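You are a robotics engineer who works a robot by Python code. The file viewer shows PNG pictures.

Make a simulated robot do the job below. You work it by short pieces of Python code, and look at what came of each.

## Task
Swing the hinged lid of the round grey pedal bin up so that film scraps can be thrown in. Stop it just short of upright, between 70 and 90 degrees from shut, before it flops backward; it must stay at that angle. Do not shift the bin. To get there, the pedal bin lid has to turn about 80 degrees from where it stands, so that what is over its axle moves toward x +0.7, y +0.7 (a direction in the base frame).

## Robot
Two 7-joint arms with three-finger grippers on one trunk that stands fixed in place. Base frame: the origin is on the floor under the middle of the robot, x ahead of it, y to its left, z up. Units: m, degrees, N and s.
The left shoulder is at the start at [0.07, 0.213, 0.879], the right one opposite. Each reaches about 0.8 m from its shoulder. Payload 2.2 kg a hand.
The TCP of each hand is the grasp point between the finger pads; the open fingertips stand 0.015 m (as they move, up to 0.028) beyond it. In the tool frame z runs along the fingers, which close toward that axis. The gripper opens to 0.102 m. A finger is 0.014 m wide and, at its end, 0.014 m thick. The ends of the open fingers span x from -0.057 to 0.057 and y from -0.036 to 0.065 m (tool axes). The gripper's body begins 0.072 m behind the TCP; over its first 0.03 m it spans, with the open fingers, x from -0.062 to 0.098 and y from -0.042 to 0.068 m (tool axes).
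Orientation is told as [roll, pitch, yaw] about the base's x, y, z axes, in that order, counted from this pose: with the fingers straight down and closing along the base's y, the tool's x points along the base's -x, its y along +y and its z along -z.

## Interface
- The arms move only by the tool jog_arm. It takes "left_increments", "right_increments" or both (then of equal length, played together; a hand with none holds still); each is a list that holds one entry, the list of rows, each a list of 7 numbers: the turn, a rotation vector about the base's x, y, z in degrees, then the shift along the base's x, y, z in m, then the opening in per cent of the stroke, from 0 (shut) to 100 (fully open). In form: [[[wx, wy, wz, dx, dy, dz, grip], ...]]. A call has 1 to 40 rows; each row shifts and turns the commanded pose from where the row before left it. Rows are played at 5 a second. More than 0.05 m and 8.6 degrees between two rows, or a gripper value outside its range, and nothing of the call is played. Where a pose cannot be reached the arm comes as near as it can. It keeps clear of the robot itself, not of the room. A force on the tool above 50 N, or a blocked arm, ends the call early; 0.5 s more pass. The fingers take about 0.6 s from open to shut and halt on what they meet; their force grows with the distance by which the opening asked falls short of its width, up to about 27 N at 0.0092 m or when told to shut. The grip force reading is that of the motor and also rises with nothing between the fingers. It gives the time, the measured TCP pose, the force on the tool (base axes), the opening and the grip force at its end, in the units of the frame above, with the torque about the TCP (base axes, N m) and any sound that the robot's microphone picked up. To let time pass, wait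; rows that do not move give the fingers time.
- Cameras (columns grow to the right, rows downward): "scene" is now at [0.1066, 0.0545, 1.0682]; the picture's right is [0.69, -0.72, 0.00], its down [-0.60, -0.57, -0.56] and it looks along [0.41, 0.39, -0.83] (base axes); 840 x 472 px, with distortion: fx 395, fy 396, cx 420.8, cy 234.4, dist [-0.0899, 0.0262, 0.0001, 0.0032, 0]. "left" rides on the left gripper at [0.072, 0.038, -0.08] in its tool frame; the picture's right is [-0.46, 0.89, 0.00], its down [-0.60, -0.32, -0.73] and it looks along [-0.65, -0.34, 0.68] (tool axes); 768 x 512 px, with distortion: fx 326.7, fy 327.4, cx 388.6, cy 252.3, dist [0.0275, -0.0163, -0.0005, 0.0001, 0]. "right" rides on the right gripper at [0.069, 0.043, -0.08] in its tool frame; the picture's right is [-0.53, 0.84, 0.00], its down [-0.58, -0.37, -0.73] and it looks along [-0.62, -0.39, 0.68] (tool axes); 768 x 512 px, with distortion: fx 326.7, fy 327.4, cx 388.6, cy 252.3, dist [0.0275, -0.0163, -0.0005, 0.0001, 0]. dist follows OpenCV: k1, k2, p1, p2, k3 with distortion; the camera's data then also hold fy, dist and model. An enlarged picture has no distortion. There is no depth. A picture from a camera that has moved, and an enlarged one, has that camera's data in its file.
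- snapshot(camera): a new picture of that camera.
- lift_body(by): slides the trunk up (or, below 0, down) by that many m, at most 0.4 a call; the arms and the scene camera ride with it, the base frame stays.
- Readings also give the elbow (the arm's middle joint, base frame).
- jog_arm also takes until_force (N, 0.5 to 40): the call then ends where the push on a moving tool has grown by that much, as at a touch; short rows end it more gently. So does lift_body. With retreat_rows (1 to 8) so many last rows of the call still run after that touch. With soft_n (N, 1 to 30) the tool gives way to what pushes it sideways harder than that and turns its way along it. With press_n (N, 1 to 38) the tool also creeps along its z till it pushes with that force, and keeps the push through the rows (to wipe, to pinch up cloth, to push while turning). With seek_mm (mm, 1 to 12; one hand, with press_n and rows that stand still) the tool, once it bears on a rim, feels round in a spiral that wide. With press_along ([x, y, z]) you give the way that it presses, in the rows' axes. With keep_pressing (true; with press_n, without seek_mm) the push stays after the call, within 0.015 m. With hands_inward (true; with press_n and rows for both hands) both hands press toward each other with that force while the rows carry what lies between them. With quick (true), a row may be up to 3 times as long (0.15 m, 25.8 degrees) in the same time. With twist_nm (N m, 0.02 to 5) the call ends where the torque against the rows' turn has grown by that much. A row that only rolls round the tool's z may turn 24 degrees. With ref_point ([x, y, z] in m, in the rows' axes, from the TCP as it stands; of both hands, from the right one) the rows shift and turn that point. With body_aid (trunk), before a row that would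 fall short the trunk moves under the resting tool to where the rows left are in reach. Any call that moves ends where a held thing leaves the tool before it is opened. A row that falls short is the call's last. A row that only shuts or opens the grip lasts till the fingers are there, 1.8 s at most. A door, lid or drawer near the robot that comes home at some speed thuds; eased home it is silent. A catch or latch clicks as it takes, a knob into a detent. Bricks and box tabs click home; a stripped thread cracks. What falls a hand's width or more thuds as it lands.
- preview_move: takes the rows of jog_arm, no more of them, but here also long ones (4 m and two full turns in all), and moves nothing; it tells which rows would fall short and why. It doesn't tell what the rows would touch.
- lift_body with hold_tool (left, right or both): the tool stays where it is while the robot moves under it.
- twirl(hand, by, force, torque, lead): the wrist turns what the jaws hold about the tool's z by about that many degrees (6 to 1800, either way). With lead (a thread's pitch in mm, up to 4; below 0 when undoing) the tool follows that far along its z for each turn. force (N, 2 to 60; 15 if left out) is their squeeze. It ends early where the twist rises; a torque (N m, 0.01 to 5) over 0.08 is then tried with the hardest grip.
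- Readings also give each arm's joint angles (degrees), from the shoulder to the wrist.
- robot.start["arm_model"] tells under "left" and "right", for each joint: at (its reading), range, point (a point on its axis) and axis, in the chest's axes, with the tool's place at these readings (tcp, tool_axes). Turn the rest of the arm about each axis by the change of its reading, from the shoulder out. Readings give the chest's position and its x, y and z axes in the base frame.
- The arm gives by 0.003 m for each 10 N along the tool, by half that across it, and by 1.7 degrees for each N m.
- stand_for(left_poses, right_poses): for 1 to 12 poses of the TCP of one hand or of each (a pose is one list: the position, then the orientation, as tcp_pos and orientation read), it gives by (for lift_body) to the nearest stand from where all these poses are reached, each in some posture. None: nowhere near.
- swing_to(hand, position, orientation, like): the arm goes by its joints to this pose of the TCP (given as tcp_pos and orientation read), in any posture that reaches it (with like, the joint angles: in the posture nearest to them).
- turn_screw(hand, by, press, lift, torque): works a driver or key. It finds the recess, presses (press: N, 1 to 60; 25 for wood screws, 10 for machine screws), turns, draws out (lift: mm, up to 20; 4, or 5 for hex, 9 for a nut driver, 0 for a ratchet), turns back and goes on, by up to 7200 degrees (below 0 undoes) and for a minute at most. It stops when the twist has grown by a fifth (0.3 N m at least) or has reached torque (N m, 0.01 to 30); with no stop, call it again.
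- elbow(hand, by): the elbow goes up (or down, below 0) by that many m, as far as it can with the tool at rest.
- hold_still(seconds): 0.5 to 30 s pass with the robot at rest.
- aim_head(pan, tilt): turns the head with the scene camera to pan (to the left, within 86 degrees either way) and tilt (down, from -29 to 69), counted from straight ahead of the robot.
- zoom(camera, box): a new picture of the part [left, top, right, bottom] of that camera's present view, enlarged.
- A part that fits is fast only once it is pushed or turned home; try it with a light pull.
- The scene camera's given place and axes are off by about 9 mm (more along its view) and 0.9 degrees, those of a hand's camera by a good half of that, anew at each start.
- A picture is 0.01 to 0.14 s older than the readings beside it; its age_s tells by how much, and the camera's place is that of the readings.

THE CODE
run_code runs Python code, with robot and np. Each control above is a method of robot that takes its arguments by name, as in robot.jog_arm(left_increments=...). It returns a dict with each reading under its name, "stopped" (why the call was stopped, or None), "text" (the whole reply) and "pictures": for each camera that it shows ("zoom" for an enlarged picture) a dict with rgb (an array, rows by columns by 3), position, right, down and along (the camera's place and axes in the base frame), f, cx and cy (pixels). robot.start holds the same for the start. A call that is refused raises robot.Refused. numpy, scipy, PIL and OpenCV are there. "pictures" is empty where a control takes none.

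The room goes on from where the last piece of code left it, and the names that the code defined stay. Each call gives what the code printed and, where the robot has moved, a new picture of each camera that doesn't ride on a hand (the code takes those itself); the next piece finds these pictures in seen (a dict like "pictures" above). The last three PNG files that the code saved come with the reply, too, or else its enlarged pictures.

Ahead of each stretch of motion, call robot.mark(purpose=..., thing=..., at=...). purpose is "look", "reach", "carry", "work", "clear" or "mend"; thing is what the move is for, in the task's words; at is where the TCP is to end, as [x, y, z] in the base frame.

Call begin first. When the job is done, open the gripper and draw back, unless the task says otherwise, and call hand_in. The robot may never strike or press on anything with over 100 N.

Request:
begin()

```text
The code runs in /workdir/runs/start0.
clock: 0.0
left_tcp_pos: [0.2769, 0.3961, 0.7997]
left_orientation: [0.1, 0.0, 0.0]
left_force: [0.7, 0.9, -0.2]
left_ft_torque: [0.0, -0.03, 0.02]
left_finger_gap: 0.0999
left_gripper_force: 0.0
left_joint angles: [30.5, 126.2, -22.2, 127.7, 122.3, -81.5, 18.7]
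left_elbow: [0.0062, 0.4632, 1.039]
right_tcp_pos: [0.4073, 0.0701, 0.8474]
right_orientation: [0.0, 0.1, 0.1]
right_force: [-0.3, 0.3, 0.2]
right_ft_torque: [-0.01, 0.0, -0.01]
right_finger_gap: 0.0996
right_gripper_force: 0.0
right_joint angles: [106.6, 0.9, -74.9, 81.7, -75.1, 107.0, -94.8]
right_elbow: [0.355, -0.1884, 0.9728]
trunk travel left (down, up): [-0.417, 0.523]
chest position: [0.0, -0.0002, 0.8791]
chest axes: [[1.0, 0.0004, 0.0], [-0.0004, 1.0, 0.0], [0.0, 0.0, 1.0]]
head pan, tilt: [43.9, 55.7]
at 0 s; pictures: scene
```

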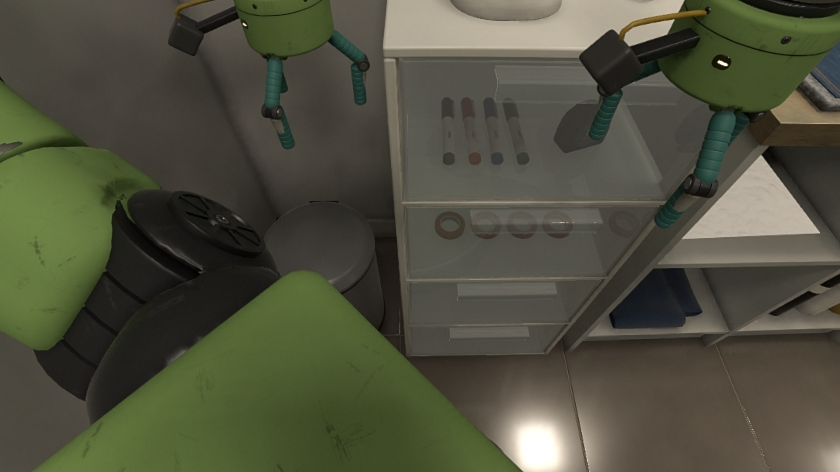

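```python
from PIL import Image
import json
print(robot.start.keys())
print(robot.start['arm_model'])
def sv(p,n): Image.fromarray(p['rgb']).save(n)
def info(p): print({k:(np.round(v,4).tolist() if isinstance(v,(list,np.ndarray,float)) else v) for k,v in p.items() if k!='rgb'})
S0=robot.start['pictures']['scene']; info(S0)
L0=robot.snapshot(camera='left')['pictures']['left']; info(L0); sv(L0,'l0.png')
R0=robot.snapshot(camera='right')['pictures']['right']; info(R0); sv(R0,'r0.png')
Z0=robot.zoom(camera='scene',box=[240,180,420,350])['pictures']['zoom']; info(Z0); sv(Z0,'z0.png')
```

```text
dict_keys(['stopped', 'text', 'clock', 'left_tcp_pos', 'left_orientation', 'left_force', 'left_ft_torque', 'left_finger_gap', 'left_gripper_force', 'left_joint angles', 'left_elbow', 'right_tcp_pos', 'right_orientation', 'right_force', 'right_ft_torque', 'right_finger_gap', 'right_gripper_force', 'right_joint angles', 'right_elbow', 'trunk travel left (down, up)', 'chest position', 'chest axes', 'head pan, tilt', 'pictures', 'arm_model'])
{'left': {'at': [30.48, 126.23, -22.21, 127.7, 122.26, -81.48, 18.69], 'range': [[-66.0, 170.0], [-23.0, 147.0], [-147.0, 147.0], [2.0, 144.0], [-164.0, 164.0], [-115.0, 115.0], [-172.0, 172.0]], 'point': [[0.07, 0.1462, 0.0], [0.07, 0.2133, 0.0], [0.0429, 0.2863, 0.0461], [0.007, 0.463, 0.1596], [0.1004, 0.457, 0.1616], [0.2777, 0.3971, 0.1336], [0.2778, 0.3972, 0.0786]], 'axis': [[0.0, -1.0, 0.0], [0.8618, 0.0, 0.5072], [0.2998, -0.8066, -0.5094], [0.053, 0.5472, -0.8353], [-0.937, 0.3165, 0.148], [-0.3203, -0.9473, -0.0019], [-0.0007, -0.0018, 1.0]], 'slides': [False, False, False, False, False, False, False], 'tcp': [0.2779, 0.3975, -0.0799], 'tool_axes': [[-1.0, -0.0001, -0.0007], [-0.0001, 1.0, 0.0018], [0.0007, 0.0018, -1.0]]}, 'right': {'at':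 [106.56, 0.93, -74.88, 81.7, -75.13, 107.0, -94.81], 'range': [[-66.0, 170.0], [-23.0, 147.0], [-147.0, 147.0], [2.0, 144.0], [-164.0, 164.0], [-115.0, 115.0], [-172.0, 172.0]], 'point': [[0.07, -0.1462, 0.0], [0.07, -0.2133, 0.0], [0.1567, -0.2147, 0.0258], [0.3574, -0.1904, 0.0933], [0.3919, -0.11, 0.1264], [0.407, 0.0704, 0.1819], [0.407, 0.0704, 0.1269]], 'axis': [[0.0, -1.0, 0.0], [0.2851, 0.0, -0.9585], [0.9584, -0.0162, 0.285], [-0.2793, -0.2608, 0.9241], [0.0796, 0.9528, 0.2929], [-0.9965, 0.0832, -0.0001], [0.0001, 0.0005, -1.0]], 'slides': [False, False, False, False, False, False, False], 'tcp': [0.407, 0.0705, -0.0316], 'tool_axes': [[-1.0, -0.0006, -0.0001], [-0.0006, 1.0, 0.0005], [0.0001, 0.0005, -1.0]]}}
{'position': [0.1066, 0.0545, 1.0682], 'right': [0.6932, -0.7208, 0.0], 'down': [-0.5956, -0.5728, -0.5632], 'along': [0.406, 0.3904, -0.8263], 'f': 395.0, 'cx': 420.8, 'cy': 234.4, 'fy': 396.0, 'dist': [-0.0899, 0.0262, 0.0001, 0.0032, 0.0], 'model': 'radial', 'age_s': 0.032}
{'position': [0.2053, 0.4349, 0.8778], 'right': [0.4663, 0.8847, 0.0018], 'down': [0.6023, -0.3189, 0.7319], 'along': [0.648, -0.3402, -0.6815], 'f': 326.7, 'cx': 388.6, 'cy': 252.3, 'fy': 327.4, 'dist': [0.0275, -0.0163, -0.0005, 0.0001, 0.0], 'model': 'radial', 'age_s': 0.053}
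{'position': [0.3382, 0.1123, 0.9275], 'right': [0.5338, 0.8456, 0.0007], 'down': [0.5764, -0.3646, 0.7313], 'along': [0.6187, -0.3899, -0.682], 'f': 326.7, 'cx': 388.6, 'cy': 252.3, 'fy': 327.4, 'dist': [0.0275, -0.0163, -0.0005, 0.0001, 0.0], 'model': 'radial', 'age_s': 0.027}
{'position': [0.1066, 0.0545, 1.0682], 'right': [0.6932, -0.7208, 0.0], 'down': [-0.5956, -0.5728, -0.5632], 'along': [0.406, 0.3904, -0.8263], 'f': 1075.2, 'cx': 674.9, 'cy': 151.2, 'age_s': 0.032}
at 0 s; pictures: l0.png, r0.png, z0.png
```

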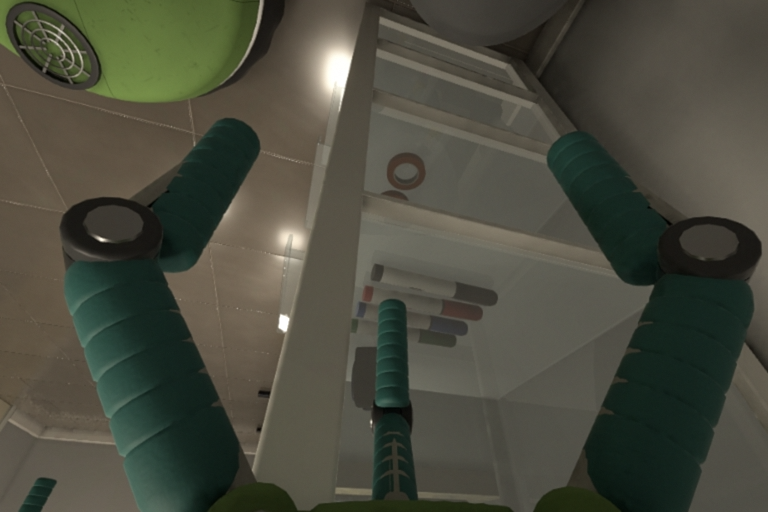

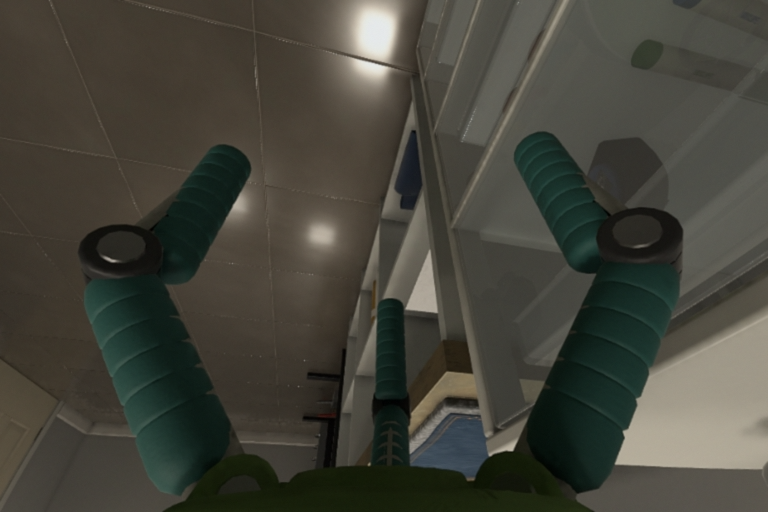

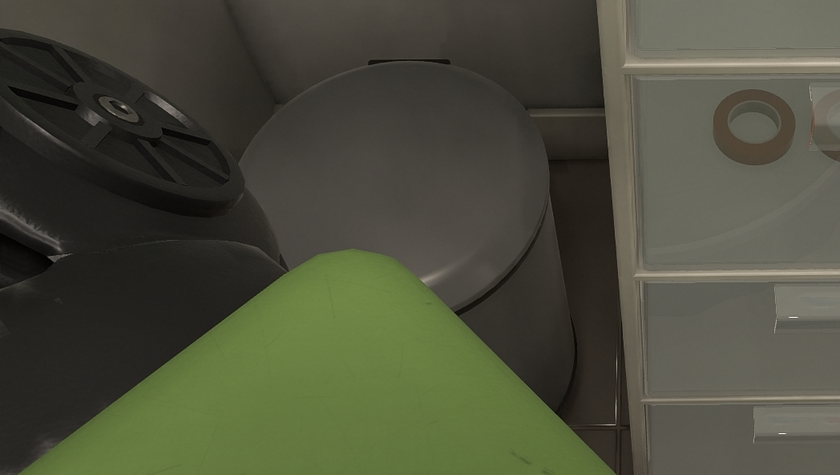

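```python
import cv2
def ray(p,px):
    K=np.array([[p['f'],0,p['cx']],[0,p.get('fy',p['f']),p['cy']],[0,0,1]])
    d=np.array(p.get('dist',[0,0,0,0,0]),float)
    n=cv2.undistortPoints(np.array([[px]],float),K,d)[0,0]
    r=np.array(p['right'])*n[0]+np.array(p['down'])*n[1]+np.array(p['along'])
    return np.array(p['position']),r/np.linalg.norm(r)
def onz(p,px,z):
    o,r=ray(p,px); return o+r*(z-o[2])/r[2]
def proj(p,X):
    X=np.atleast_2d(X)-np.array(p['position'])
    R=np.array([p['right'],p['down'],p['along']])
    c=X@R.T
    K=np.array([[p['f'],0,p['cx']],[0,p.get('fy',p['f']),p['cy']],[0,0,1]])
    d=np.array(p.get('dist',[0,0,0,0,0]),float)
    return cv2.projectPoints(c,np.zeros(3),np.zeros(3),K,d)[0][:,0]
np.set_printoptions(precision=4,suppress=True)
for n,px in dict(cabL=(408,356),cabR=(548,354),base=(385,237),sh1=(580,343),sh2=(835,334),t1=(565,352),t2=(590,470)).items(): print(n,onz(S0,px,0))
for n,px in dict(base1=(555,160),base2=(605,160),binbot=(577,350),binbot2=(560,410),t=(620,425),t2=(620,340)).items(): print(n,onz(Z0,px,0))
for z in (0.25,0.3,0.35,0.4):
    print(z,[onz(Z0,px,z)[:2] for px in [(410,62),(550,180),(460,308),(240,160)]])
a=robot.zoom(camera='scene',box=[130,0,420,280])['pictures']['zoom']
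def bright(p,n,g=0.6): Image.fromarray((255*(p['rgb']/255.)**g).astype(np.uint8)).save(n)
bright(a,'a.png'); Z1=a
bright(S0,'s.png')
b=robot.zoom(camera='left',box=[370,0,620,120])['pictures']['zoom']; bright(b,'b.png'); ZL0=b
```

```text
cabL [0.3186 0.3072 0.    ]
cabR [0.5873 0.0328 0.    ]
base [0.5431 0.6363 0.    ]
sh1 [ 0.6753 -0.0158  0.    ]
sh2 [ 1.2216 -0.5677  0.    ]
t1 [0.6244 0.0013 0.    ]
t2 [ 0.42   -0.2046  0.    ]
base1 [0.5229 0.6537 0.    ]
base2 [0.5643 0.6106 0.    ]
binbot [0.3738 0.4565 0.    ]
binbot2 [0.316  0.4205 0.    ]
t [0.3478 0.3644 0.    ]
t2 [0.4137 0.4316 0.    ]
0.25 [array([0.4053, 0.7005]), array([0.4076, 0.5006]), array([0.2693, 0.4606]), array([0.2255, 0.7214])]
0.3 [array([0.3871, 0.661 ]), array([0.3892, 0.4734]), array([0.2593, 0.4358]), array([0.2182, 0.6806])]
0.35 [array([0.3688, 0.6215]), array([0.3708, 0.4461]), array([0.2494, 0.411 ]), array([0.211 , 0.6399])]
0.4 [array([0.3506, 0.5821]), array([0.3524, 0.4189]), array([0.2394, 0.3862]), array([0.2037, 0.5991])]
at 0 s; pictures: a.png, s.png, b.png
```

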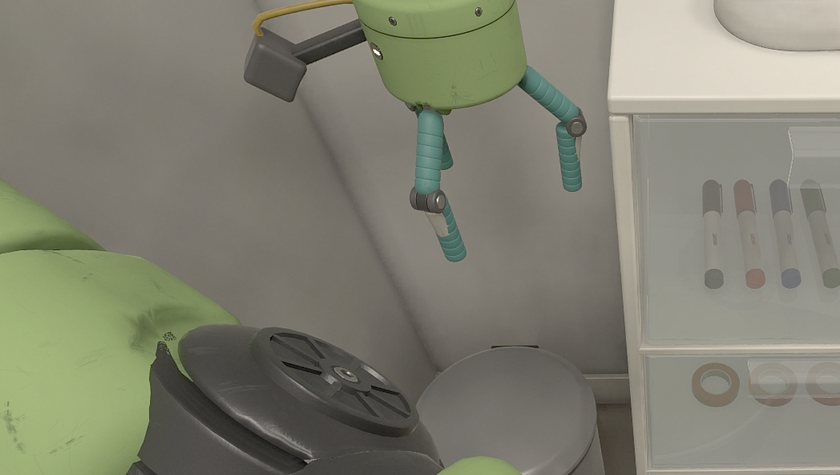

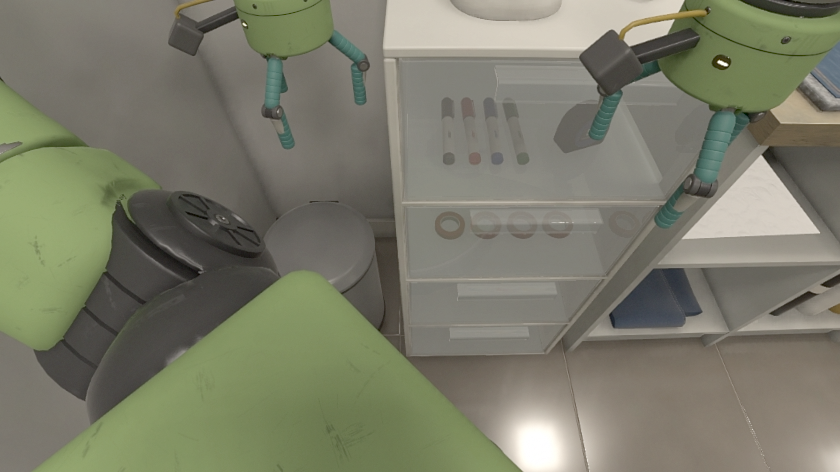

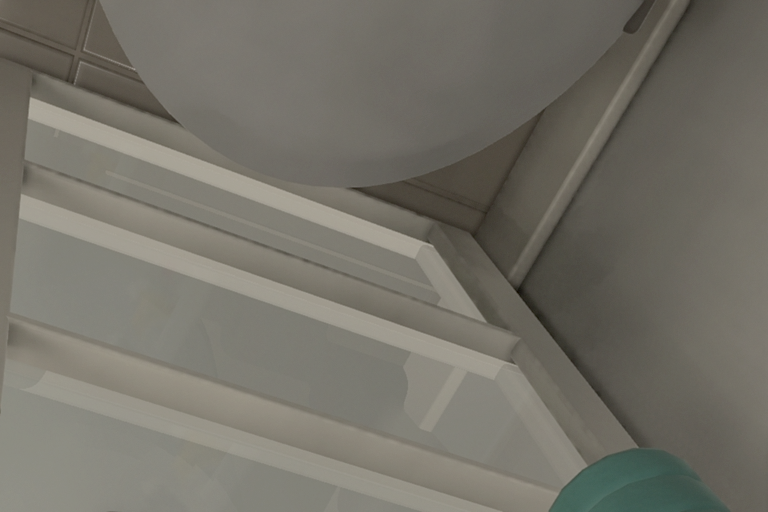

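```python
from scipy.optimize import least_squares
A=[(240,160),(270,118),(300,94),(350,70),(410,62),(470,73),(520,104),(545,148),(550,185),(540,228),(510,270),(460,308)]
B=[(100,0),(131,60),(180,123),(250,170),(340,187),(420,176),(500,140),(560,98),(620,35)]
def res(x):
    return [np.hypot(*(onz(p,q,x[2])[:2]-x[:2]))-x[3] for p,Q in((Z0,A),(ZL0,B)) for q in Q]
s=least_squares(res,[.3,.55,.3,.12]); print(s.x,np.round(s.fun,4))
z=s.x[2]
print('hinge',onz(Z0,(368,61),z),onz(Z0,(450,61),z),onz(ZL0,(630,33),z))
U=np.array([1,1,0])/2**.5; V=np.array([-1,1,0])/2**.5; Zv=np.array([0,0,1.])
def uv(p): return np.array([p@U,p@V,p[2]])
print('centre',uv(np.r_[s.x[:3]]))
for n,(p,q,zz) in dict(cabL=(S0,(408,356),0),base=(S0,(385,237),0),baseL=(ZL0,(540,115),0),baseL2=(ZL0,(475,232),0),cabf=(ZL0,(33,72),0),corner=(Z0,(280,104),0.1)).items(): print(n,uv(onz(p,q,zz)))
for zz in (.7,.75,.8,.85): print(zz,uv(onz(S0,(384,52),zz)))
print(uv(np.array([0.07,.213,.879])),uv(np.array(robot.start['left_tcp_pos'])),uv(np.array(robot.start['right_tcp_pos'])),uv(np.array(robot.start['left_elbow'])))
```

```text
[0.2836 0.5462 0.3311 0.1302] [-0.0006  0.0004  0.0004  0.0008 -0.0012 -0.0021 -0.0008 -0.0009  0.0001
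  0.001  -0.0004 -0.0007  0.0006 -0.0001  0.0002  0.0003 -0.0002  0.0004
  0.0008  0.0015  0.0006]
hinge [0.3508 0.664  0.3311] [0.4008 0.612  0.3311] [0.3997 0.6129 0.3311]
centre [0.5868 0.1857 0.3311]
cabL [ 0.4426 -0.0081  0.    ]
base [0.834  0.0659 0.    ]
baseL [0.8458 0.0846 0.    ]
baseL2 [0.8455 0.004  0.    ]
cabf [0.4865 0.0003 0.    ]
corner [0.8466 0.3925 0.1   ]
0.7 [0.739  0.0138 0.7   ]
0.75 [0.6541 0.0069 0.75  ]
0.8 [0.5692 0.     0.8   ]
0.85 [ 0.4843 -0.0068  0.85  ]
[0.2001 0.1011 0.879 ] [0.4759 0.0843 0.7997] [ 0.3376 -0.2384  0.8474] [0.3319 0.3231 1.039 ]
at 0 s; pictures: none, as the robot has not moved
```

```python
from scipy.spatial.transform import Rotation as Rot
def onu(p,px,u):
    o,r=ray(p,px); return o+r*(u-o@U)/(r@U)
for px in [(200,55),(240,138),(278,213)]: print('corner',uv(onu(S0,px,0.855)))
for px in [(300,100),(370,240),(435,365)]: print('corner',uv(onu(Z1,px,0.855)))
def W(u,v,z): return u*U+v*V+z*Zv
R0t=np.diag([-1.,1,-1])
def o2R(o): return Rot.from_euler('xyz',o,degrees=True).as_matrix()@R0t
def R2o(R): return Rot.from_matrix(R@R0t.T).as_euler('xyz',degrees=True)
def toolR(pitch,roll,yaw=0):
    # fingers point along +u (turned by yaw), pitch below horizontal; roll 0: tool y up
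    h=np.cos(np.radians(yaw))*U+np.sin(np.radians(yaw))*V
    z=np.cos(np.radians(pitch))*h-np.sin(np.radians(pitch))*Zv
    y=np.sin(np.radians(pitch))*h+np.cos(np.radians(pitch))*Zv
    x=np.cross(y,z)
    return np.c_[x,y,z]@Rot.from_euler('z',roll,degrees=True).as_matrix()
p0=np.array(robot.start['left_tcp_pos']); Rs=o2R(robot.start['left_orientation'])
for roll in (0,60,120,180,-60,-120):
    R=toolR(35,roll); p=W(0.42,0.186,0.32)
    rv=Rot.from_matrix(R@Rs.T).as_rotvec(degrees=True)
    r=robot.preview_move(left_increments=[[list(rv)+list(p-p0)+[100]]])
    print(roll,np.round(R2o(R)),np.linalg.norm(rv).round(),'cam',uv(R@np.array([.072,.038,-.08])),r['text'])
print(r.keys())
```

```text
corner [0.855  0.3995 0.6402]
corner [0.855  0.397  0.4161]
corner [0.855  0.3908 0.1107]
corner [0.855  0.4004 0.6415]
corner [0.855  0.4024 0.42  ]
corner [0.855  0.4004 0.1083]
0 [ 55.   0. -45.] 70.0 cam [-0.0437  0.072   0.077 ] left hand would fall short: row 1 (row 1: joint 4 at its end (1 is at the shoulder); short by 0.403 m and 57.0 degrees; another posture of the arm reaches the last pose; with body_aid the robot looks for a place from which the rows are in reach)
60 [ 36.  45. -90.] 115.0 cam [-0.0189  0.0031  0.1125] left hand would fall short: row 1 (row 1: joint 4 at its end (1 is at the shoulder); short by 0.391 m and 91.0 degrees; another posture of the arm reaches the last pose; with body_aid the robot looks for a place from which the rows are in reach)
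120 [-36.  45. 180.] 167.0 cam [-0.0407 -0.0689  0.0814] left hand would fall short: row 1 (row 1: joint 4 at its end (1 is at the shoulder); short by 0.361 m and 122.0 degrees; another posture of the arm reaches the last pose; with body_aid the robot looks for a place from which the rows are in reach)
180 [-55.   0. 135.] 140.0 cam [-0.0873 -0.072   0.0148] left hand would fall short: row 1 (row 1: joint 4 at its end (1 is at the shoulder); short by 0.376 m and 107.0 degrees; another posture of the arm reaches the last pose; with body_aid the robot looks for a place from which the rows are in reach)
-60 [ 36. -45.  -0.] 57.0 cam [-0.0904  0.0689  0.0104] left hand would fall short: row 1 (row 1: joint 4 at its end (1 is at the shoulder); short by 0.404 m and 46.0 degrees; another posture of the arm reaches the last pose; with body_aid the robot looks for a place from which the rows are in reach)
-120 [-36. -45.  90.] 91.0 cam [-0.1122 -0.0031 -0.0208] left hand would fall short: row 1 (row 1: joint 4 at its end (1 is at the shoulder); short by 0.399 m and 73.0 degrees; another posture of the arm reaches the last pose; with body_aid the robot looks for a place from which the rows are in reach)
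dict_keys(['stopped', 'text', 'left hand would fall short', 'pictures'])
at 0 s; pictures: scene
```

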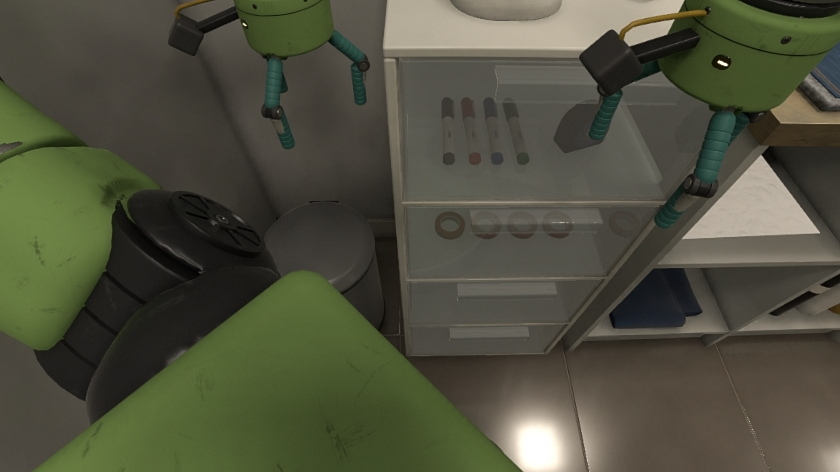

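```python
robot.mark(purpose="look",thing="pedal bin lid",at=list(p0))
r=robot.aim_head(pan=8,tilt=66); print(r['text'])
S1=robot.snapshot(camera='scene')['pictures']['scene']; info(S1)
c=proj(S1,W(0.54,0.186,0.28))[0]; print(c)
Z2=robot.zoom(camera='scene',box=[max(0,int(c[0]-140)),int(c[1]-80),int(c[0]+140),int(c[1]+80)])['pictures']['zoom']; bright(Z2,'z2.png'); info(Z2)
c=proj(S1,W(0.45,0.186,0.33))[0]; print(c)
Z3=robot.zoom(camera='scene',box=[int(c[0]-70),int(c[1]-40),int(c[0]+70),int(c[1]+40)])['pictures']['zoom']; bright(Z3,'z3.png'); info(Z3)
```

```text
clock: 1.4
left_tcp_pos: [0.2771, 0.396, 0.7997]
left_orientation: [0.1, 0.0, 0.0]
left_force: [0.6, -0.6, -0.5]
left_ft_torque: [0.01, 0.02, -0.02]
left_finger_gap: 0.0999
left_gripper_force: 0.1
left_joint angles: [30.5, 126.2, -22.2, 127.7, 122.3, -81.5, 18.7]
left_elbow: [0.0062, 0.4632, 1.039]
right_tcp_pos: [0.4073, 0.07, 0.8474]
right_orientation: [0.0, 0.1, 0.0]
right_force: [-0.7, -0.5, -0.2]
right_ft_torque: [-0.03, 0.02, -0.04]
right_finger_gap: 0.0996
right_gripper_force: 0.0
right_joint angles: [106.6, 0.9, -74.9, 81.7, -75.1, 107.0, -94.8]
right_elbow: [0.355, -0.1884, 0.9728]
trunk travel left (down, up): [-0.417, 0.523]
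chest position: [0.0, -0.0002, 0.8791]
chest axes: [[1.0, 0.0, 0.0], [0.0, 1.0, 0.0], [0.0, 0.0, 1.0]]
head pan, tilt: [8.0, 65.9]
{'position': [0.1141, 0.009, 1.0555], 'right': [0.1394, -0.9902, 0.0], 'down': [-0.904, -0.1273, -0.4082], 'along': [0.4042, 0.0569, -0.9129], 'f': 395.0, 'cx': 420.8, 'cy': 234.4, 'fy': 396.0, 'dist': [-0.0899, 0.0262, 0.0001, 0.0032, 0.0], 'model': 'radial', 'age_s': 0.05}
[190.0567 296.7676]
{'position': [0.1141, 0.009, 1.0555], 'right': [0.1394, -0.9902, 0.0], 'down': [-0.904, -0.1273, -0.4082], 'along': [0.4042, 0.0569, -0.9129], 'f': 1065.0, 'cx': 1086.6, 'cy': 57.8, 'age_s': 0.05}
[194.9437 327.2856]
{'position': [0.1141, 0.009, 1.0555], 'right': [0.1394, -0.9902, 0.0], 'down': [-0.904, -0.1273, -0.4082], 'along': [0.4042, 0.0569, -0.9129], 'f': 2121.5, 'cx': 1699.0, 'cy': -283.6, 'age_s': 0.05}
at 1 s; pictures: scene, z2.png, z3.png
```

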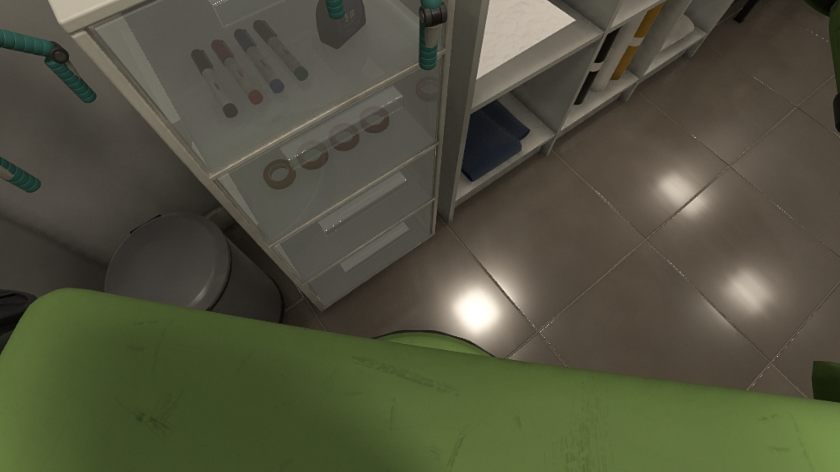

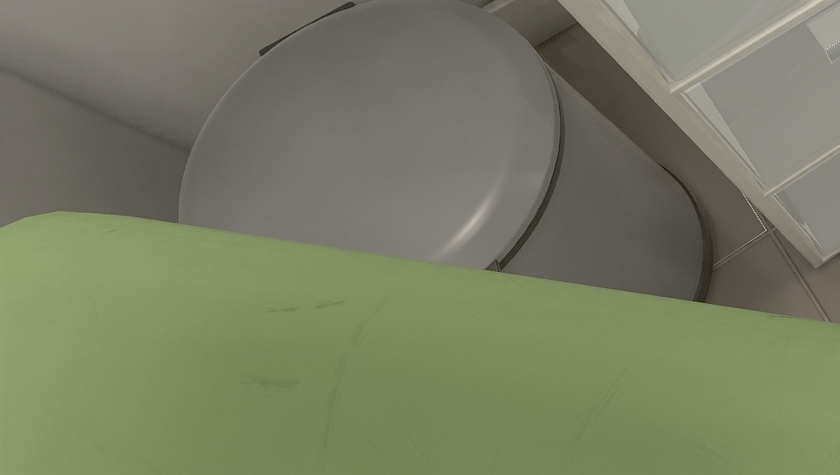

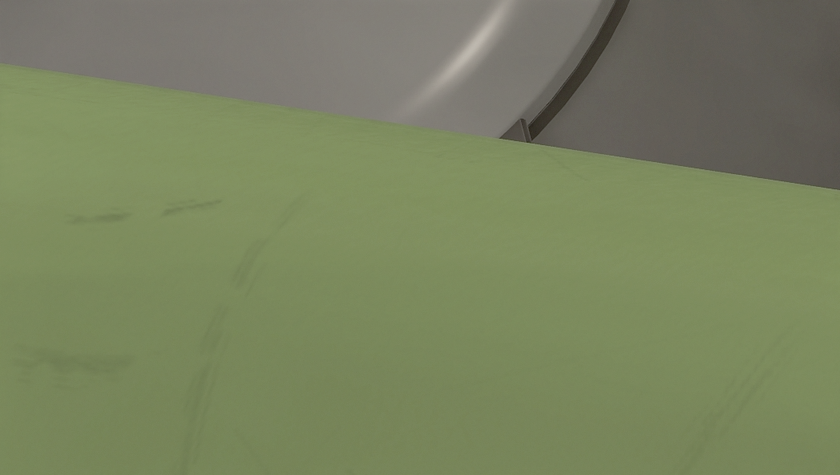

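```python
print('tab corner',uv(onz(Z3,(521,120),0.33)))
print('cab',uv(onz(S1,(322,311),0)),uv(onz(S1,(434,235),0)))
for zz in (0.1,0.2,0.3): print('base edge',zz,[onz(S1,q,zz) for q in [(375,338),(420,331),(460,337),(495,357)]])
def tri(obs):
    A=np.zeros((3,3));b=np.zeros(3)
    for p,q in obs:
        o,r=ray(p,q); M=np.eye(3)-np.outer(r,r); A+=M; b+=M@o
    X=np.linalg.solve(A,b); return X,[np.round(proj(p,X)[0]-q,1) for p,q in obs]
M=robot.start['arm_model']['left']
AT=np.array(M['at']);PT=np.array(M['point']);AX=np.array(M['axis']);AX/=np.linalg.norm(AX,axis=1)[:,None];RG=np.array(M['range'])
def fk(q,cz=0.8791):
    R=np.eye(3);t=np.zeros(3);pts=[]
    for i in range(7):
        pts.append(R@PT[i]+t)
        Ri=Rot.from_rotvec(AX[i]*np.radians(q[i]-AT[i])).as_matrix()
        t=t+R@(PT[i]-Ri@PT[i]);R=R@Ri
    c=np.array([0,0,cz])
    return R@np.array(M['tcp'])+t+c,R@np.array(M['tool_axes']).T,np.array(pts)+c
def ik(p,R,q0,cz=0.8791,w=1e-4):
    def f(q):
        a,b,_=fk(q,cz)
        return np.r_[(a-p)*10,Rot.from_matrix(b@R.T).as_rotvec()*2,w*(q-q0)]
    s=least_squares(f,np.clip(q0,RG[:,0]+1,RG[:,1]-1),bounds=(RG[:,0],RG[:,1]))
    return s.x,np.linalg.norm(s.fun[:6])
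rng=np.random.default_rng(0)
for roll in (0,-60):
  R=toolR(35,roll); p=W(0.42,0.186,0.32); out=[]
  for k in range(25):
    q,e=ik(p,R,rng.uniform(RG[:,0],RG[:,1]))
    if e<1e-2: out.append(q)
  for q in sorted(out,key=lambda q:q[0]): print(roll,np.round(q),uv(fk(q)[2][3]),uv(fk(q)[2][5]))
```

```text
tab corner [0.4689 0.1472 0.33  ]
cab [ 0.4441 -0.0063  0.    ] [ 0.4393 -0.3879  0.    ]
base edge 0.1 [array([0.254 , 0.1395, 0.1   ]), array([0.286 , 0.0353, 0.1   ]), array([ 0.2851, -0.0612,  0.1   ]), array([ 0.2498, -0.1475,  0.1   ])]
base edge 0.2 [array([0.2394, 0.1258, 0.2   ]), array([0.268 , 0.0326, 0.2   ]), array([ 0.2672, -0.0539,  0.2   ]), array([ 0.2356, -0.1311,  0.2   ])]
base edge 0.3 [array([0.2247, 0.1121, 0.3   ]), array([0.25  , 0.0298, 0.3   ]), array([ 0.2493, -0.0465,  0.3   ]), array([ 0.2214, -0.1147,  0.3   ])]
0 [-46.  31. -17.  91. -68. -51.  41.] [0.1854 0.3265 0.677 ] [0.2451 0.186  0.4425]
0 [ -41.  -10.   29.   91.   71.    6. -142.] [0.0456 0.2001 0.6381] [0.2451 0.1859 0.4424]
0 [ -40.  -13.   33.   91. -136.   -3.   62.] [0.0419 0.1852 0.6348] [0.2451 0.186  0.4425]
0 [ -40.  -13.   34.   91.   42.    3. -116.] [0.0418 0.1845 0.6347] [0.2451 0.1859 0.4424]
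0 [-39. -14.  35.  91.  24.   3. -99.] [0.041  0.1803 0.6338] [0.2451 0.186  0.4424]
0 [ -39.  -14.   35.   91. -164.   -2.   89.] [0.0408 0.1789 0.6335] [0.2451 0.186  0.4425]
0 [-12.  55. -78.  91. -42. -81.  64.] [0.3385 0.2889 0.6854] [0.2451 0.186  0.4425]
0 [  23.  -23.  130.   91. -122.   65.  -21.] [ 0.1983 -0.0344  0.6083] [0.2451 0.186  0.4424]
0 [  23.  -23.  130.   91. -122.   65.  -21.] [ 0.1983 -0.0344  0.6083] [0.2451 0.186  0.4424]
0 [  23.  -23.  130.   91. -122.   65.  -21.] [ 0.1983 -0.0344  0.6083] [0.2451 0.186  0.4424]
0 [ 23. -23. 130.  91.  58. -65. 159.] [ 0.1984 -0.0345  0.6083] [0.2451 0.1859 0.4425]
0 [  28.   46. -139.   91.  164.   96.  -91.] [0.4053 0.1835 0.6717] [0.2451 0.186  0.4424]
0 [  32.   42. -147.   91.  -11.  -97.   94.] [0.4092 0.1605 0.6678] [0.2451 0.186  0.4425]
0 [ 32. -13. 147.  91.  48. -76. 150.] [ 0.2623 -0.0336  0.615 ] [0.2451 0.186  0.4425]
0 [ 170.  125.   99.   91.  139.   82. -115.] [0.3425 0.2855 0.6851] [0.2451 0.186  0.4424]
0 [170. 125.  99.  91. -41. -82.  65.] [0.3426 0.2855 0.6852] [0.2451 0.186  0.4425]
0 [170. 125.  99.  91. -41. -82.  65.] [0.3426 0.2855 0.6852] [0.2451 0.186  0.4425]
-60 [-48.  12.   4.  91. -80. -31.  92.] [0.1055 0.2898 0.6617] [0.2451 0.186  0.4425]
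-60 [ -41.  -11.   31.   91. -115.   -5.  103.] [0.0442 0.1952 0.637 ] [0.2451 0.186  0.4425]
-60 [-38. -16.  38.  91. -36.   3.  19.] [0.0395 0.1692 0.6315] [0.2451 0.186  0.4424]
-60 [ -30.  -23.   50.   91.   95.  -13. -121.] [0.0404 0.1234 0.6227] [0.2452 0.1859 0.4425]
-60 [-24.  52. -60.  91. 131.  75. -62.] [0.3076 0.3087 0.686 ] [0.2451 0.1859 0.4424]
-60 [-15.  54. -74.  91. -44. -80. 122.] [0.3312 0.2944 0.6857] [0.2451 0.186  0.4425]
-60 [-13.  55. -76.  91. -43. -81. 123.] [0.3354 0.2913 0.6855] [0.2451 0.186  0.4425]
-60 [-12.  55. -79.  91. -42. -81. 124.] [0.3393 0.2883 0.6854] [0.2451 0.186  0.4425]
-60 [  16.   52. -119.   91.  -27.  -92.  139.] [0.3891 0.228  0.6788] [0.2451 0.186  0.4425]
-60 [  23.  -23.  130.   91. -122.   65.   39.] [ 0.1983 -0.0344  0.6083] [0.2451 0.186  0.4424]
-60 [  32.   42. -147.   91.  -11.  -97.  154.] [0.4092 0.1606 0.6678] [0.2451 0.186  0.4425]
-60 [  32.  -13.  147.   91.   48.  -76. -150.] [ 0.2624 -0.0337  0.6151] [0.2451 0.186  0.4425]
-60 [140. 138. 147.  91. 120.  62. -72.] [0.2409 0.3287 0.683 ] [0.2451 0.1859 0.4424]
-60 [140. 138. 147.  91. 120.  62. -72.] [0.2409 0.3287 0.683 ] [0.2451 0.1859 0.4424]
-60 [144. 135. 140.  91. 123.  66. -69.] [0.2608 0.3255 0.6845] [0.2451 0.1859 0.4424]
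-60 [170. 125.  99.  91. -41. -82. 125.] [0.3426 0.2855 0.6852] [0.2451 0.186  0.4425]
at 1 s; pictures: none, as the robot has not moved
```

```python
FT=[np.array([0.058*np.cos(np.radians(a)),0.058*np.sin(np.radians(a)),0.008]) for a in (90,210,330)]
def spheres(q,cz=0.8791):
    p,R,P=fk(q,cz)
    S=[('elbow',P[3],0.065),('fore',P[4],0.055),('fore2',(P[4]+P[5])/2,0.055),('wrist',P[5],0.055),('body',p+R@[0,0,-0.15],0.05),('body2',p+R@[0,0,-0.10],0.055),('cam',p+R@[0.082,0.044,-0.09],0.028)]
    S+=[('tip',p+R@f,0.008) for f in FT]+[('kn',p+R@(f*[1.05,1.05,0]+[0,0,-0.035]),0.01) for f in FT]
    return S
def clear(q,cz=0.8791):
    o={}
    for n,c,r in spheres(q,cz):
        u,v,z=uv(c)
        d=dict(wall=0.40-v,back=0.855-u,cab=np.linalg.norm([max(0.44-u,0),max(v-0.0,0),max(z-0.885,0)]),
               bin=np.hypot(max(np.hypot(u-.58,v-.186)-.145,0),max(z-.35,0)),base=np.hypot(max(np.hypot(u,v)-.28,0),max(z-.28,0)),
               trunk=np.hypot(max(abs(c[0])-.11,0),max(abs(c[1])-.12,0)))
        for k in d:
            if k not in o or d[k]-r<o[k][0]: o[k]=(round(d[k]-r,3),n)
    return o
def pathcheck(qa,qb,n=25):
    o={};pa=fk(qa)[0];pb=fk(qb)[0];dev=0;zmin=9;L=0;pl=pa
    for t in np.linspace(0,1,n):
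        q=qa+(qb-qa)*t;c=clear(q);p=fk(q)[0];L+=np.linalg.norm(p-pl);pl=p
        s=np.clip((p-pa)@(pb-pa)/((pb-pa)@(pb-pa)),0,1);dev=max(dev,np.linalg.norm(p-pa-s*(pb-pa)));zmin=min(zmin,p[2])
        for k in c:
            if k not in o or c[k][0]<o[k][0]: o[k]=c[k]
    return {k:(float(v[0]),v[1]) for k,v in o.items()},round(dev,3),round(min(pa[2],pb[2])-zmin,3),round(L,2)
print(clear(AT))
import time;t0=time.time()
cands=[]
for roll in (-60,60,180):
 for pitch,pos in ((45,(0.46,0.17,0.48)),):
  R=toolR(pitch,roll); p=W(*pos); out=[]
  for k in range(40):
    q,e=ik(p,R,rng.uniform(RG[:,0],RG[:,1]))
    if e<1e-2 and all(np.abs(q-o).max()>8 for o in out): out.append(q)
  for q in sorted(out,key=lambda q:q[0]):
    c,dev,sink,L=pathcheck(AT,q)
    print(roll,np.round(q),np.round(uv(fk(q)[2][3]),2),{k:v for k,v in c.items() if v[0]<0.04},dev,sink,L)
print(time.time()-t0)
```

```text
{'wall': (np.float64(0.013), 'elbow'), 'back': (np.float64(0.323), 'body2'), 'cab': (np.float64(0.016), 'kn'), 'bin': (np.float64(0.433), 'tip'), 'base': (np.float64(0.526), 'tip'), 'trunk': (np.float64(0.262), 'fore2')}
-60 [-66.  88. -16. 134. -25. -78. 114.] [0.41 0.32 0.85] {'wall': (0.013, 'elbow'), 'cab': (-0.006, 'wrist')} 0.103 0.0 0.41
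-60 [ -66.   30.   16.  134.  161.   52. -130.] [0.16 0.37 0.75] {'wall': (-0.037, 'elbow'), 'cab': (-0.055, 'body2')} 0.275 0.0 0.77
-60 [-66.  30.  17. 134. -19. -52.  50.] [0.15 0.37 0.75] {'wall': (-0.036, 'elbow'), 'cab': (-0.052, 'body2')} 0.174 0.004 0.52
-60 [ -64.   24.   19.  134.  164.   50. -138.] [0.13 0.36 0.74] {'wall': (-0.024, 'elbow'), 'cab': (-0.055, 'body2')} 0.276 0.0 0.79
-60 [-58.  11.  24. 134.  -8. -47.  23.] [0.08 0.32 0.7 ] {'wall': (0.009, 'elbow'), 'cab': (-0.055, 'body2')} 0.214 0.0 0.57
-60 [-52.  -1.  31. 134.   1. -46.   2.] [0.05 0.27 0.67] {'wall': (0.013, 'elbow'), 'cab': (-0.055, 'body2')} 0.235 0.0 0.6
-60 [-46. -10.  37. 134.   9. -47. -14.] [0.03 0.22 0.65] {'wall': (0.013, 'elbow'), 'cab': (-0.055, 'body2'), 'trunk': (-0.005, 'elbow')} 0.245 0.0 0.63
-60 [-42.  89. -42. 134. 155.  79. -65.] [0.41 0.31 0.85] {'wall': (0.013, 'elbow'), 'cab': (-0.055, 'body2')} 0.208 0.0 0.57
-60 [-33. -23.  50. 134.  18. -51. -38.] [0.03 0.13 0.63] {'wall': (0.013, 'elbow'), 'cab': (-0.055, 'body2'), 'trunk': (-0.065, 'elbow')} 0.246 0.0 0.7
-60 [ -33.  -23.   50.  134. -162.   51.  142.] [0.03 0.13 0.63] {'wall': (0.013, 'elbow'), 'cab': (-0.055, 'body2'), 'trunk': (-0.065, 'elbow')} 0.293 0.0 1.0
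-60 [-26.  89. -58. 134. 155.  79. -65.] [0.41 0.31 0.85] {'wall': (0.013, 'elbow'), 'cab': (-0.055, 'body2')} 0.197 0.0 0.56
-60 [-14.  89. -70. 134. -25. -79. 115.] [0.42 0.31 0.85] {'wall': (0.013, 'elbow'), 'cab': (0.016, 'kn')} 0.118 0.0 0.43
-60 [  16.   89. -100.  134.  -25.  -79.  116.] [0.42 0.31 0.85] {'wall': (0.012, 'elbow'), 'cab': (0.016, 'kn')} 0.122 0.0 0.44
-60 [  40.   89. -124.  134.  -25.  -79.  116.] [0.42 0.31 0.85] {'wall': (0.002, 'elbow'), 'cab': (0.016, 'kn')} 0.12 0.0 0.44
-60 [  55.   89. -139.  134.  -25.  -80.  116.] [0.42 0.31 0.85] {'wall': (-0.005, 'elbow'), 'cab': (0.016, 'kn')} 0.116 0.0 0.44
-60 [130.  91. 147. 134. 155.  79. -65.] [0.41 0.32 0.85] {'wall': (-0.056, 'tip'), 'cab': (-0.008, 'tip'), 'trunk': (-0.01, 'kn')} 0.705 0.049 2.24
-60 [170.  91. 107. 134. -25. -79. 115.] [0.42 0.31 0.85] {'wall': (-0.184, 'tip'), 'cab': (0.003, 'kn')} 0.677 0.031 2.16
-60 [170.  91. 107. 134. 155.  79. -65.] [0.42 0.31 0.85] {'wall': (-0.058, 'tip'), 'cab': (-0.008, 'tip'), 'trunk': (-0.008, 'tip')} 0.701 0.052 2.24
60 [-66.  30.  16. 134. 161.  52. 110.] [0.16 0.37 0.75] {'wall': (-0.037, 'elbow'), 'cab': (-0.055, 'body2')} 0.275 0.0 0.77
60 [-65.  27.  18. 134. -17. -51. -74.] [0.14 0.36 0.74] {'wall': (-0.029, 'elbow'), 'cab': (-0.055, 'body2')} 0.182 0.003 0.52
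60 [-41.  89. -43. 134. -25. -79.  -5.] [0.41 0.31 0.85] {'wall': (0.013, 'elbow'), 'cab': (0.011, 'wrist')} 0.111 0.0 0.42
60 [ -33.  -23.   50.  134. -162.   51.   22.] [0.03 0.13 0.63] {'wall': (0.013, 'elbow'), 'cab': (-0.055, 'body2'), 'trunk': (-0.065, 'elbow')} 0.293 0.0 1.0
60 [-18.  89. -65. 134. -25. -79.  -5.] [0.41 0.31 0.85] {'wall': (0.013, 'elbow'), 'cab': (0.016, 'kn')} 0.117 0.0 0.43
60 [  6.  89. -89. 134. -25. -79.  -4.] [0.42 0.31 0.85] {'wall': (0.013, 'elbow'), 'cab': (0.016, 'kn')} 0.121 0.0 0.43
60 [  27.   89. -111.  134.  -25.  -79.   -4.] [0.42 0.31 0.85] {'wall': (0.008, 'elbow'), 'cab': (0.016, 'kn')} 0.122 0.0 0.44
60 [ 46. -23. 130. 134.  23. -84. 123.] [ 0.27 -0.1   0.67] {'wall': (0.01, 'elbow'), 'cab': (-0.015, 'elbow')} 0.309 0.0 1.24
60 [  55.   89. -139.  134.  -25.  -80.   -4.] [0.42 0.31 0.85] {'wall': (-0.005, 'elbow'), 'cab': (0.016, 'kn')} 0.116 0.0 0.44
60 [  63.   89. -147.  134.  -25.  -80.   -3.] [0.42 0.31 0.85] {'wall': (-0.008, 'elbow'), 'cab': (0.016, 'kn')} 0.113 0.0 0.44
60 [134.  91. 143. 134. -25. -79.  -5.] [0.41 0.31 0.85] {'wall': (-0.175, 'tip'), 'cab': (-0.002, 'kn')} 0.687 0.028 2.2
60 [157.  91. 120. 134. -25. -79.  -5.] [0.41 0.31 0.85] {'wall': (-0.178, 'tip'), 'cab': (0.001, 'kn')} 0.681 0.03 2.17
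60 [166.  91. 110. 134. -25. -79.  -5.] [0.42 0.31 0.85] {'wall': (-0.18, 'tip'), 'cab': (0.002, 'kn')} 0.678 0.031 2.16
180 [ -66.   88.  -16.  134.  -25.  -78. -126.] [0.41 0.32 0.85] {'wall': (0.013, 'elbow'), 'cab': (-0.006, 'wrist')} 0.103 0.0 0.41
180 [-66.  88. -16. 134. 155.  78.  54.] [0.41 0.32 0.85] {'wall': (0.013, 'elbow'), 'cab': (-0.055, 'body2')} 0.229 0.0 0.61
180 [-66.  30.  16. 134. 161.  52. -10.] [0.16 0.37 0.75] {'wall': (-0.037, 'elbow'), 'cab': (-0.055, 'body2')} 0.275 0.0 0.77
180 [-61.  17.  22. 134. -12. -48. 152.] [0.1  0.34 0.72] {'wall': (-0.006, 'elbow'), 'cab': (-0.055, 'body2')} 0.202 0.001 0.55
180 [ -51.   89.  -32.  134.  -25.  -79. -125.] [0.41 0.32 0.85] {'wall': (0.013, 'elbow'), 'cab': (0.004, 'wrist')} 0.107 0.0 0.41
180 [-33. -23.  50. 134.  18. -51.  82.] [0.03 0.13 0.63] {'wall': (0.013, 'elbow'), 'cab': (-0.055, 'body2'), 'trunk': (-0.065, 'elbow')} 0.246 0.0 0.7
180 [ -33.  -23.   50.  134. -162.   51.  -98.] [0.03 0.13 0.63] {'wall': (0.013, 'elbow'), 'cab': (-0.055, 'body2'), 'trunk': (-0.065, 'elbow')} 0.293 0.0 1.0
180 [-15.  89. -68. 134. 155.  79.  55.] [0.42 0.31 0.85] {'wall': (0.013, 'elbow'), 'cab': (-0.048, 'body2')} 0.19 0.0 0.54
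180 [ -3.  89. -81. 134. 155.  79.  55.] [0.42 0.31 0.85] {'wall': (0.013, 'elbow'), 'cab': (-0.04, 'body2')} 0.183 0.0 0.53
180 [  32.   89. -116.  134.  -25.  -79. -124.] [0.42 0.31 0.85] {'wall': (0.005, 'elbow'), 'cab': (0.016, 'kn')} 0.121 0.0 0.44
180 [  38.   89. -122.  134.  155.   79.   56.] [0.42 0.31 0.85] {'wall': (0.003, 'elbow'), 'cab': (-0.019, 'body2')} 0.166 0.0 0.51
180 [ 46. -23. 130. 134.  23. -84.   3.] [ 0.27 -0.1   0.67] {'wall': (0.01, 'elbow'), 'cab': (-0.015, 'elbow')} 0.309 0.0 1.24
180 [  52.   89. -136.  134.  -25.  -80. -124.] [0.42 0.31 0.85] {'wall': (-0.004, 'elbow'), 'cab': (0.016, 'kn')} 0.117 0.0 0.44
180 [  63.   89. -147.  134.  -25.  -80. -123.] [0.42 0.31 0.85] {'wall': (-0.008, 'elbow'), 'cab': (0.016, 'kn')} 0.113 0.0 0.44
180 [ 63.  -4. 147. 134.  14. -93. -22.] [ 0.38 -0.09  0.72] {'wall': (-0.033, 'tip'), 'cab': (-0.056, 'elbow')} 0.379 0.0 1.43
180 [159.  91. 117. 134. 155.  79.  55.] [0.41 0.31 0.85] {'wall': (-0.048, 'elbow'), 'cab': (-0.008, 'tip'), 'trunk': (-0.01, 'kn')} 0.702 0.052 2.24
180 [ 160.   91.  117.  134.  -25.  -79. -125.] [0.41 0.31 0.85] {'wall': (-0.186, 'tip'), 'cab': (0.0, 'kn')} 0.68 0.031 2.17
180 [ 170.   91.  107.  134.  -25.  -79. -125.] [0.42 0.31 0.85] {'wall': (-0.188, 'tip'), 'cab': (0.001, 'kn')} 0.677 0.031 2.16
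3.930555582046509
at 1 s; pictures: none, as the robot has not moved
```

```python
def ikq(p,R,q0,j,val,cz=0.8791):
    def f(q):
        a,b,_=fk(q,cz)
        return np.r_[(a-p)*10,Rot.from_matrix(b@R.T).as_rotvec()*2,0.02*(q[j]-val)]
    s=least_squares(f,np.clip(q0,RG[:,0]+1,RG[:,1]-1),bounds=(RG[:,0],RG[:,1]))
    return s.x,np.linalg.norm(s.fun)
for roll,pitch,yaw,pos in ((0,40,0,(0.41,0.186,0.42)),(0,35,0,(0.39,0.186,0.38)),(0,35,10,(0.39,0.18,0.38)),(0,30,0,(0.37,0.186,0.33))):
  R=toolR(pitch,roll,yaw); p=W(*pos); q=np.array([-20,55,-60,110,-35,-80,56.])
  print(roll,pitch,yaw,pos)
  for q3 in (-40,-60,-80,-100,-120,-135):
    q,e=ikq(p,R,q,2,q3)
    c,dev,sink,L=pathcheck(AT,q)
    print('  ',round(e,3),np.round(q),np.round(uv(fk(q)[2][3]),2),{k:v for k,v in c.items() if v[0]<0.08},dev,sink,L)
for pitch in (20,30,40):
  R=toolR(pitch,0); 
  for u in (0.41,0.45):
    p=W(u,0.186,0.305)-R@FT[0]
    print(pitch,u,robot.stand_for(left_poses=[list(p)+list(R2o(R))])['text'])
```

```text
0 40 0 (0.41, 0.186, 0.42)
   0.0 [-47.  66. -40. 121. -44. -79.  48.] [0.33 0.35 0.77] {'wall': (-0.017, 'elbow'), 'cab': (0.008, 'wrist'), 'bin': (0.038, 'tip')} 0.148 0.0 0.53
   0.0 [-31.  71. -60. 121. -40. -85.  54.] [0.36 0.33 0.77] {'wall': (0.003, 'elbow'), 'cab': (0.016, 'kn'), 'bin': (0.04, 'tip')} 0.152 0.0 0.53
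   0.0 [-14.  73. -80. 121. -38. -89.  59.] [0.38 0.31 0.77] {'wall': (0.013, 'elbow'), 'cab': (0.016, 'kn'), 'bin': (0.04, 'tip')} 0.155 0.0 0.53
   0.0 [   4.   73. -100.  121.  -35.  -92.   63.] [0.4  0.3  0.76] {'wall': (0.013, 'elbow'), 'cab': (0.016, 'kn'), 'bin': (0.04, 'tip')} 0.153 0.0 0.53
   0.0 [  21.   71. -120.  121.  -32.  -95.   68.] [0.42 0.28 0.76] {'wall': (0.011, 'elbow'), 'cab': (0.016, 'kn'), 'bin': (0.04, 'tip')} 0.145 0.0 0.53
   0.0 [  33.   68. -135.  121.  -28.  -98.   73.] [0.43 0.25 0.76] {'wall': (0.007, 'elbow'), 'cab': (0.016, 'kn'), 'bin': (0.039, 'tip')} 0.132 0.0 0.51
0 35 0 (0.39, 0.186, 0.38)
   0.0 [-45.  52. -40. 108. -55. -77.  47.] [0.27 0.35 0.72] {'wall': (-0.015, 'elbow'), 'cab': (0.009, 'wrist'), 'bin': (-0.001, 'tip')} 0.18 0.0 0.61
   0.0 [-31.  59. -60. 108. -49. -86.  54.] [0.32 0.33 0.72] {'wall': (0.005, 'elbow'), 'cab': (0.016, 'kn'), 'bin': (0.001, 'tip')} 0.179 0.0 0.6
   0.0 [-15.  62. -80. 108. -43. -92.  60.] [0.35 0.31 0.72] {'wall': (0.013, 'elbow'), 'cab': (0.016, 'kn'), 'bin': (0.002, 'tip')} 0.178 0.0 0.6
   0.0 [   0.   62. -100.  108.  -38.  -97.   66.] [0.38 0.28 0.71] {'wall': (0.013, 'elbow'), 'cab': (0.016, 'kn'), 'bin': (0.003, 'tip')} 0.172 0.0 0.59
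   0.0 [  16.   59. -120.  108.  -31. -102.   74.] [0.4  0.25 0.7 ] {'wall': (0.011, 'elbow'), 'cab': (0.016, 'kn'), 'bin': (0.001, 'tip')} 0.158 0.0 0.58
   0.0 [  27.   54. -135.  108.  -24. -106.   81.] [0.41 0.22 0.7 ] {'wall': (0.009, 'elbow'), 'cab': (0.016, 'kn'), 'bin': (0.005, 'tip')} 0.138 0.0 0.56
0 35 10 (0.39, 0.18, 0.38)
   0.0 [-41.  48. -40. 110. -48. -83.  45.] [0.26 0.34 0.7 ] {'wall': (-0.004, 'elbow'), 'cab': (0.006, 'wrist'), 'bin': (-0.001, 'tip')} 0.166 0.0 0.59
   0.0 [-27.  56. -60. 110. -41. -92.  54.] [0.32 0.32 0.7 ] {'wall': (0.013, 'elbow'), 'cab': (0.016, 'kn'), 'bin': (0.0, 'tip')} 0.163 0.0 0.58
   0.0 [-11.  59. -80. 110. -34. -98.  61.] [0.35 0.29 0.7 ] {'wall': (0.013, 'elbow'), 'cab': (0.016, 'kn'), 'bin': (0.003, 'tip')} 0.161 0.0 0.58
   0.0 [   5.   59. -100.  110.  -27. -102.   69.] [0.38 0.27 0.7 ] {'wall': (0.013, 'elbow'), 'cab': (0.016, 'kn'), 'bin': (0.003, 'tip')} 0.152 0.0 0.57
   0.0 [  20.   56. -120.  110.  -19. -106.   78.] [0.4  0.23 0.7 ] {'wall': (0.011, 'elbow'), 'cab': (0.016, 'kn'), 'bin': (0.003, 'tip')} 0.135 0.0 0.55
   0.0 [  31.   51. -135.  110.  -11. -108.   87.] [0.42 0.19 0.69] {'wall': (0.009, 'elbow'), 'cab': (0.016, 'kn'), 'bin': (0.005, 'tip')} 0.112 0.0 0.53
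0 30 0 (0.37, 0.186, 0.33)
   0.0 [-41.  38. -40.  90. -68. -73.  52.] [0.22 0.33 0.68] {'wall': (0.009, 'elbow'), 'cab': (0.013, 'wrist'), 'bin': (-0.008, 'tip'), 'base': (0.061, 'body2')} 0.224 0.0 0.71
   0.0 [-29.  46. -60.  90. -57. -84.  58.] [0.27 0.31 0.67] {'wall': (0.013, 'elbow'), 'cab': (0.016, 'kn'), 'bin': (-0.01, 'kn'), 'base': (0.061, 'body2')} 0.216 0.0 0.7
   0.0 [-16.  49. -80.  90. -48. -92.  64.] [0.31 0.29 0.67] {'wall': (0.013, 'elbow'), 'cab': (0.016, 'kn'), 'bin': (-0.01, 'kn'), 'base': (0.061, 'body2')} 0.208 0.0 0.69
   0.0 [  -2.   49. -100.   90.  -38.  -99.   71.] [0.34 0.26 0.66] {'wall': (0.013, 'elbow'), 'cab': (0.016, 'kn'), 'bin': (-0.01, 'kn'), 'base': (0.061, 'body2')} 0.194 0.0 0.67
   0.0 [  11.   46. -120.   90.  -27. -105.   80.] [0.36 0.22 0.65] {'wall': (0.012, 'elbow'), 'cab': (0.016, 'kn'), 'bin': (-0.01, 'kn'), 'base': (0.061, 'body2')} 0.172 0.0 0.65
   0.0 [  20.   41. -135.   90.  -16. -108.   89.] [0.37 0.18 0.64] {'wall': (0.011, 'elbow'), 'cab': (0.016, 'kn'), 'bin': (-0.008, 'tip'), 'base': (0.061, 'body2')} 0.148 0.0 0.63
20 0.41 by: -0.1
20 0.45 by: -0.1
30 0.41 by: -0.1
30 0.45 by: -0.1
40 0.41 by: -0.1
40 0.45 by: -0.1
at 1 s; pictures: scene
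```

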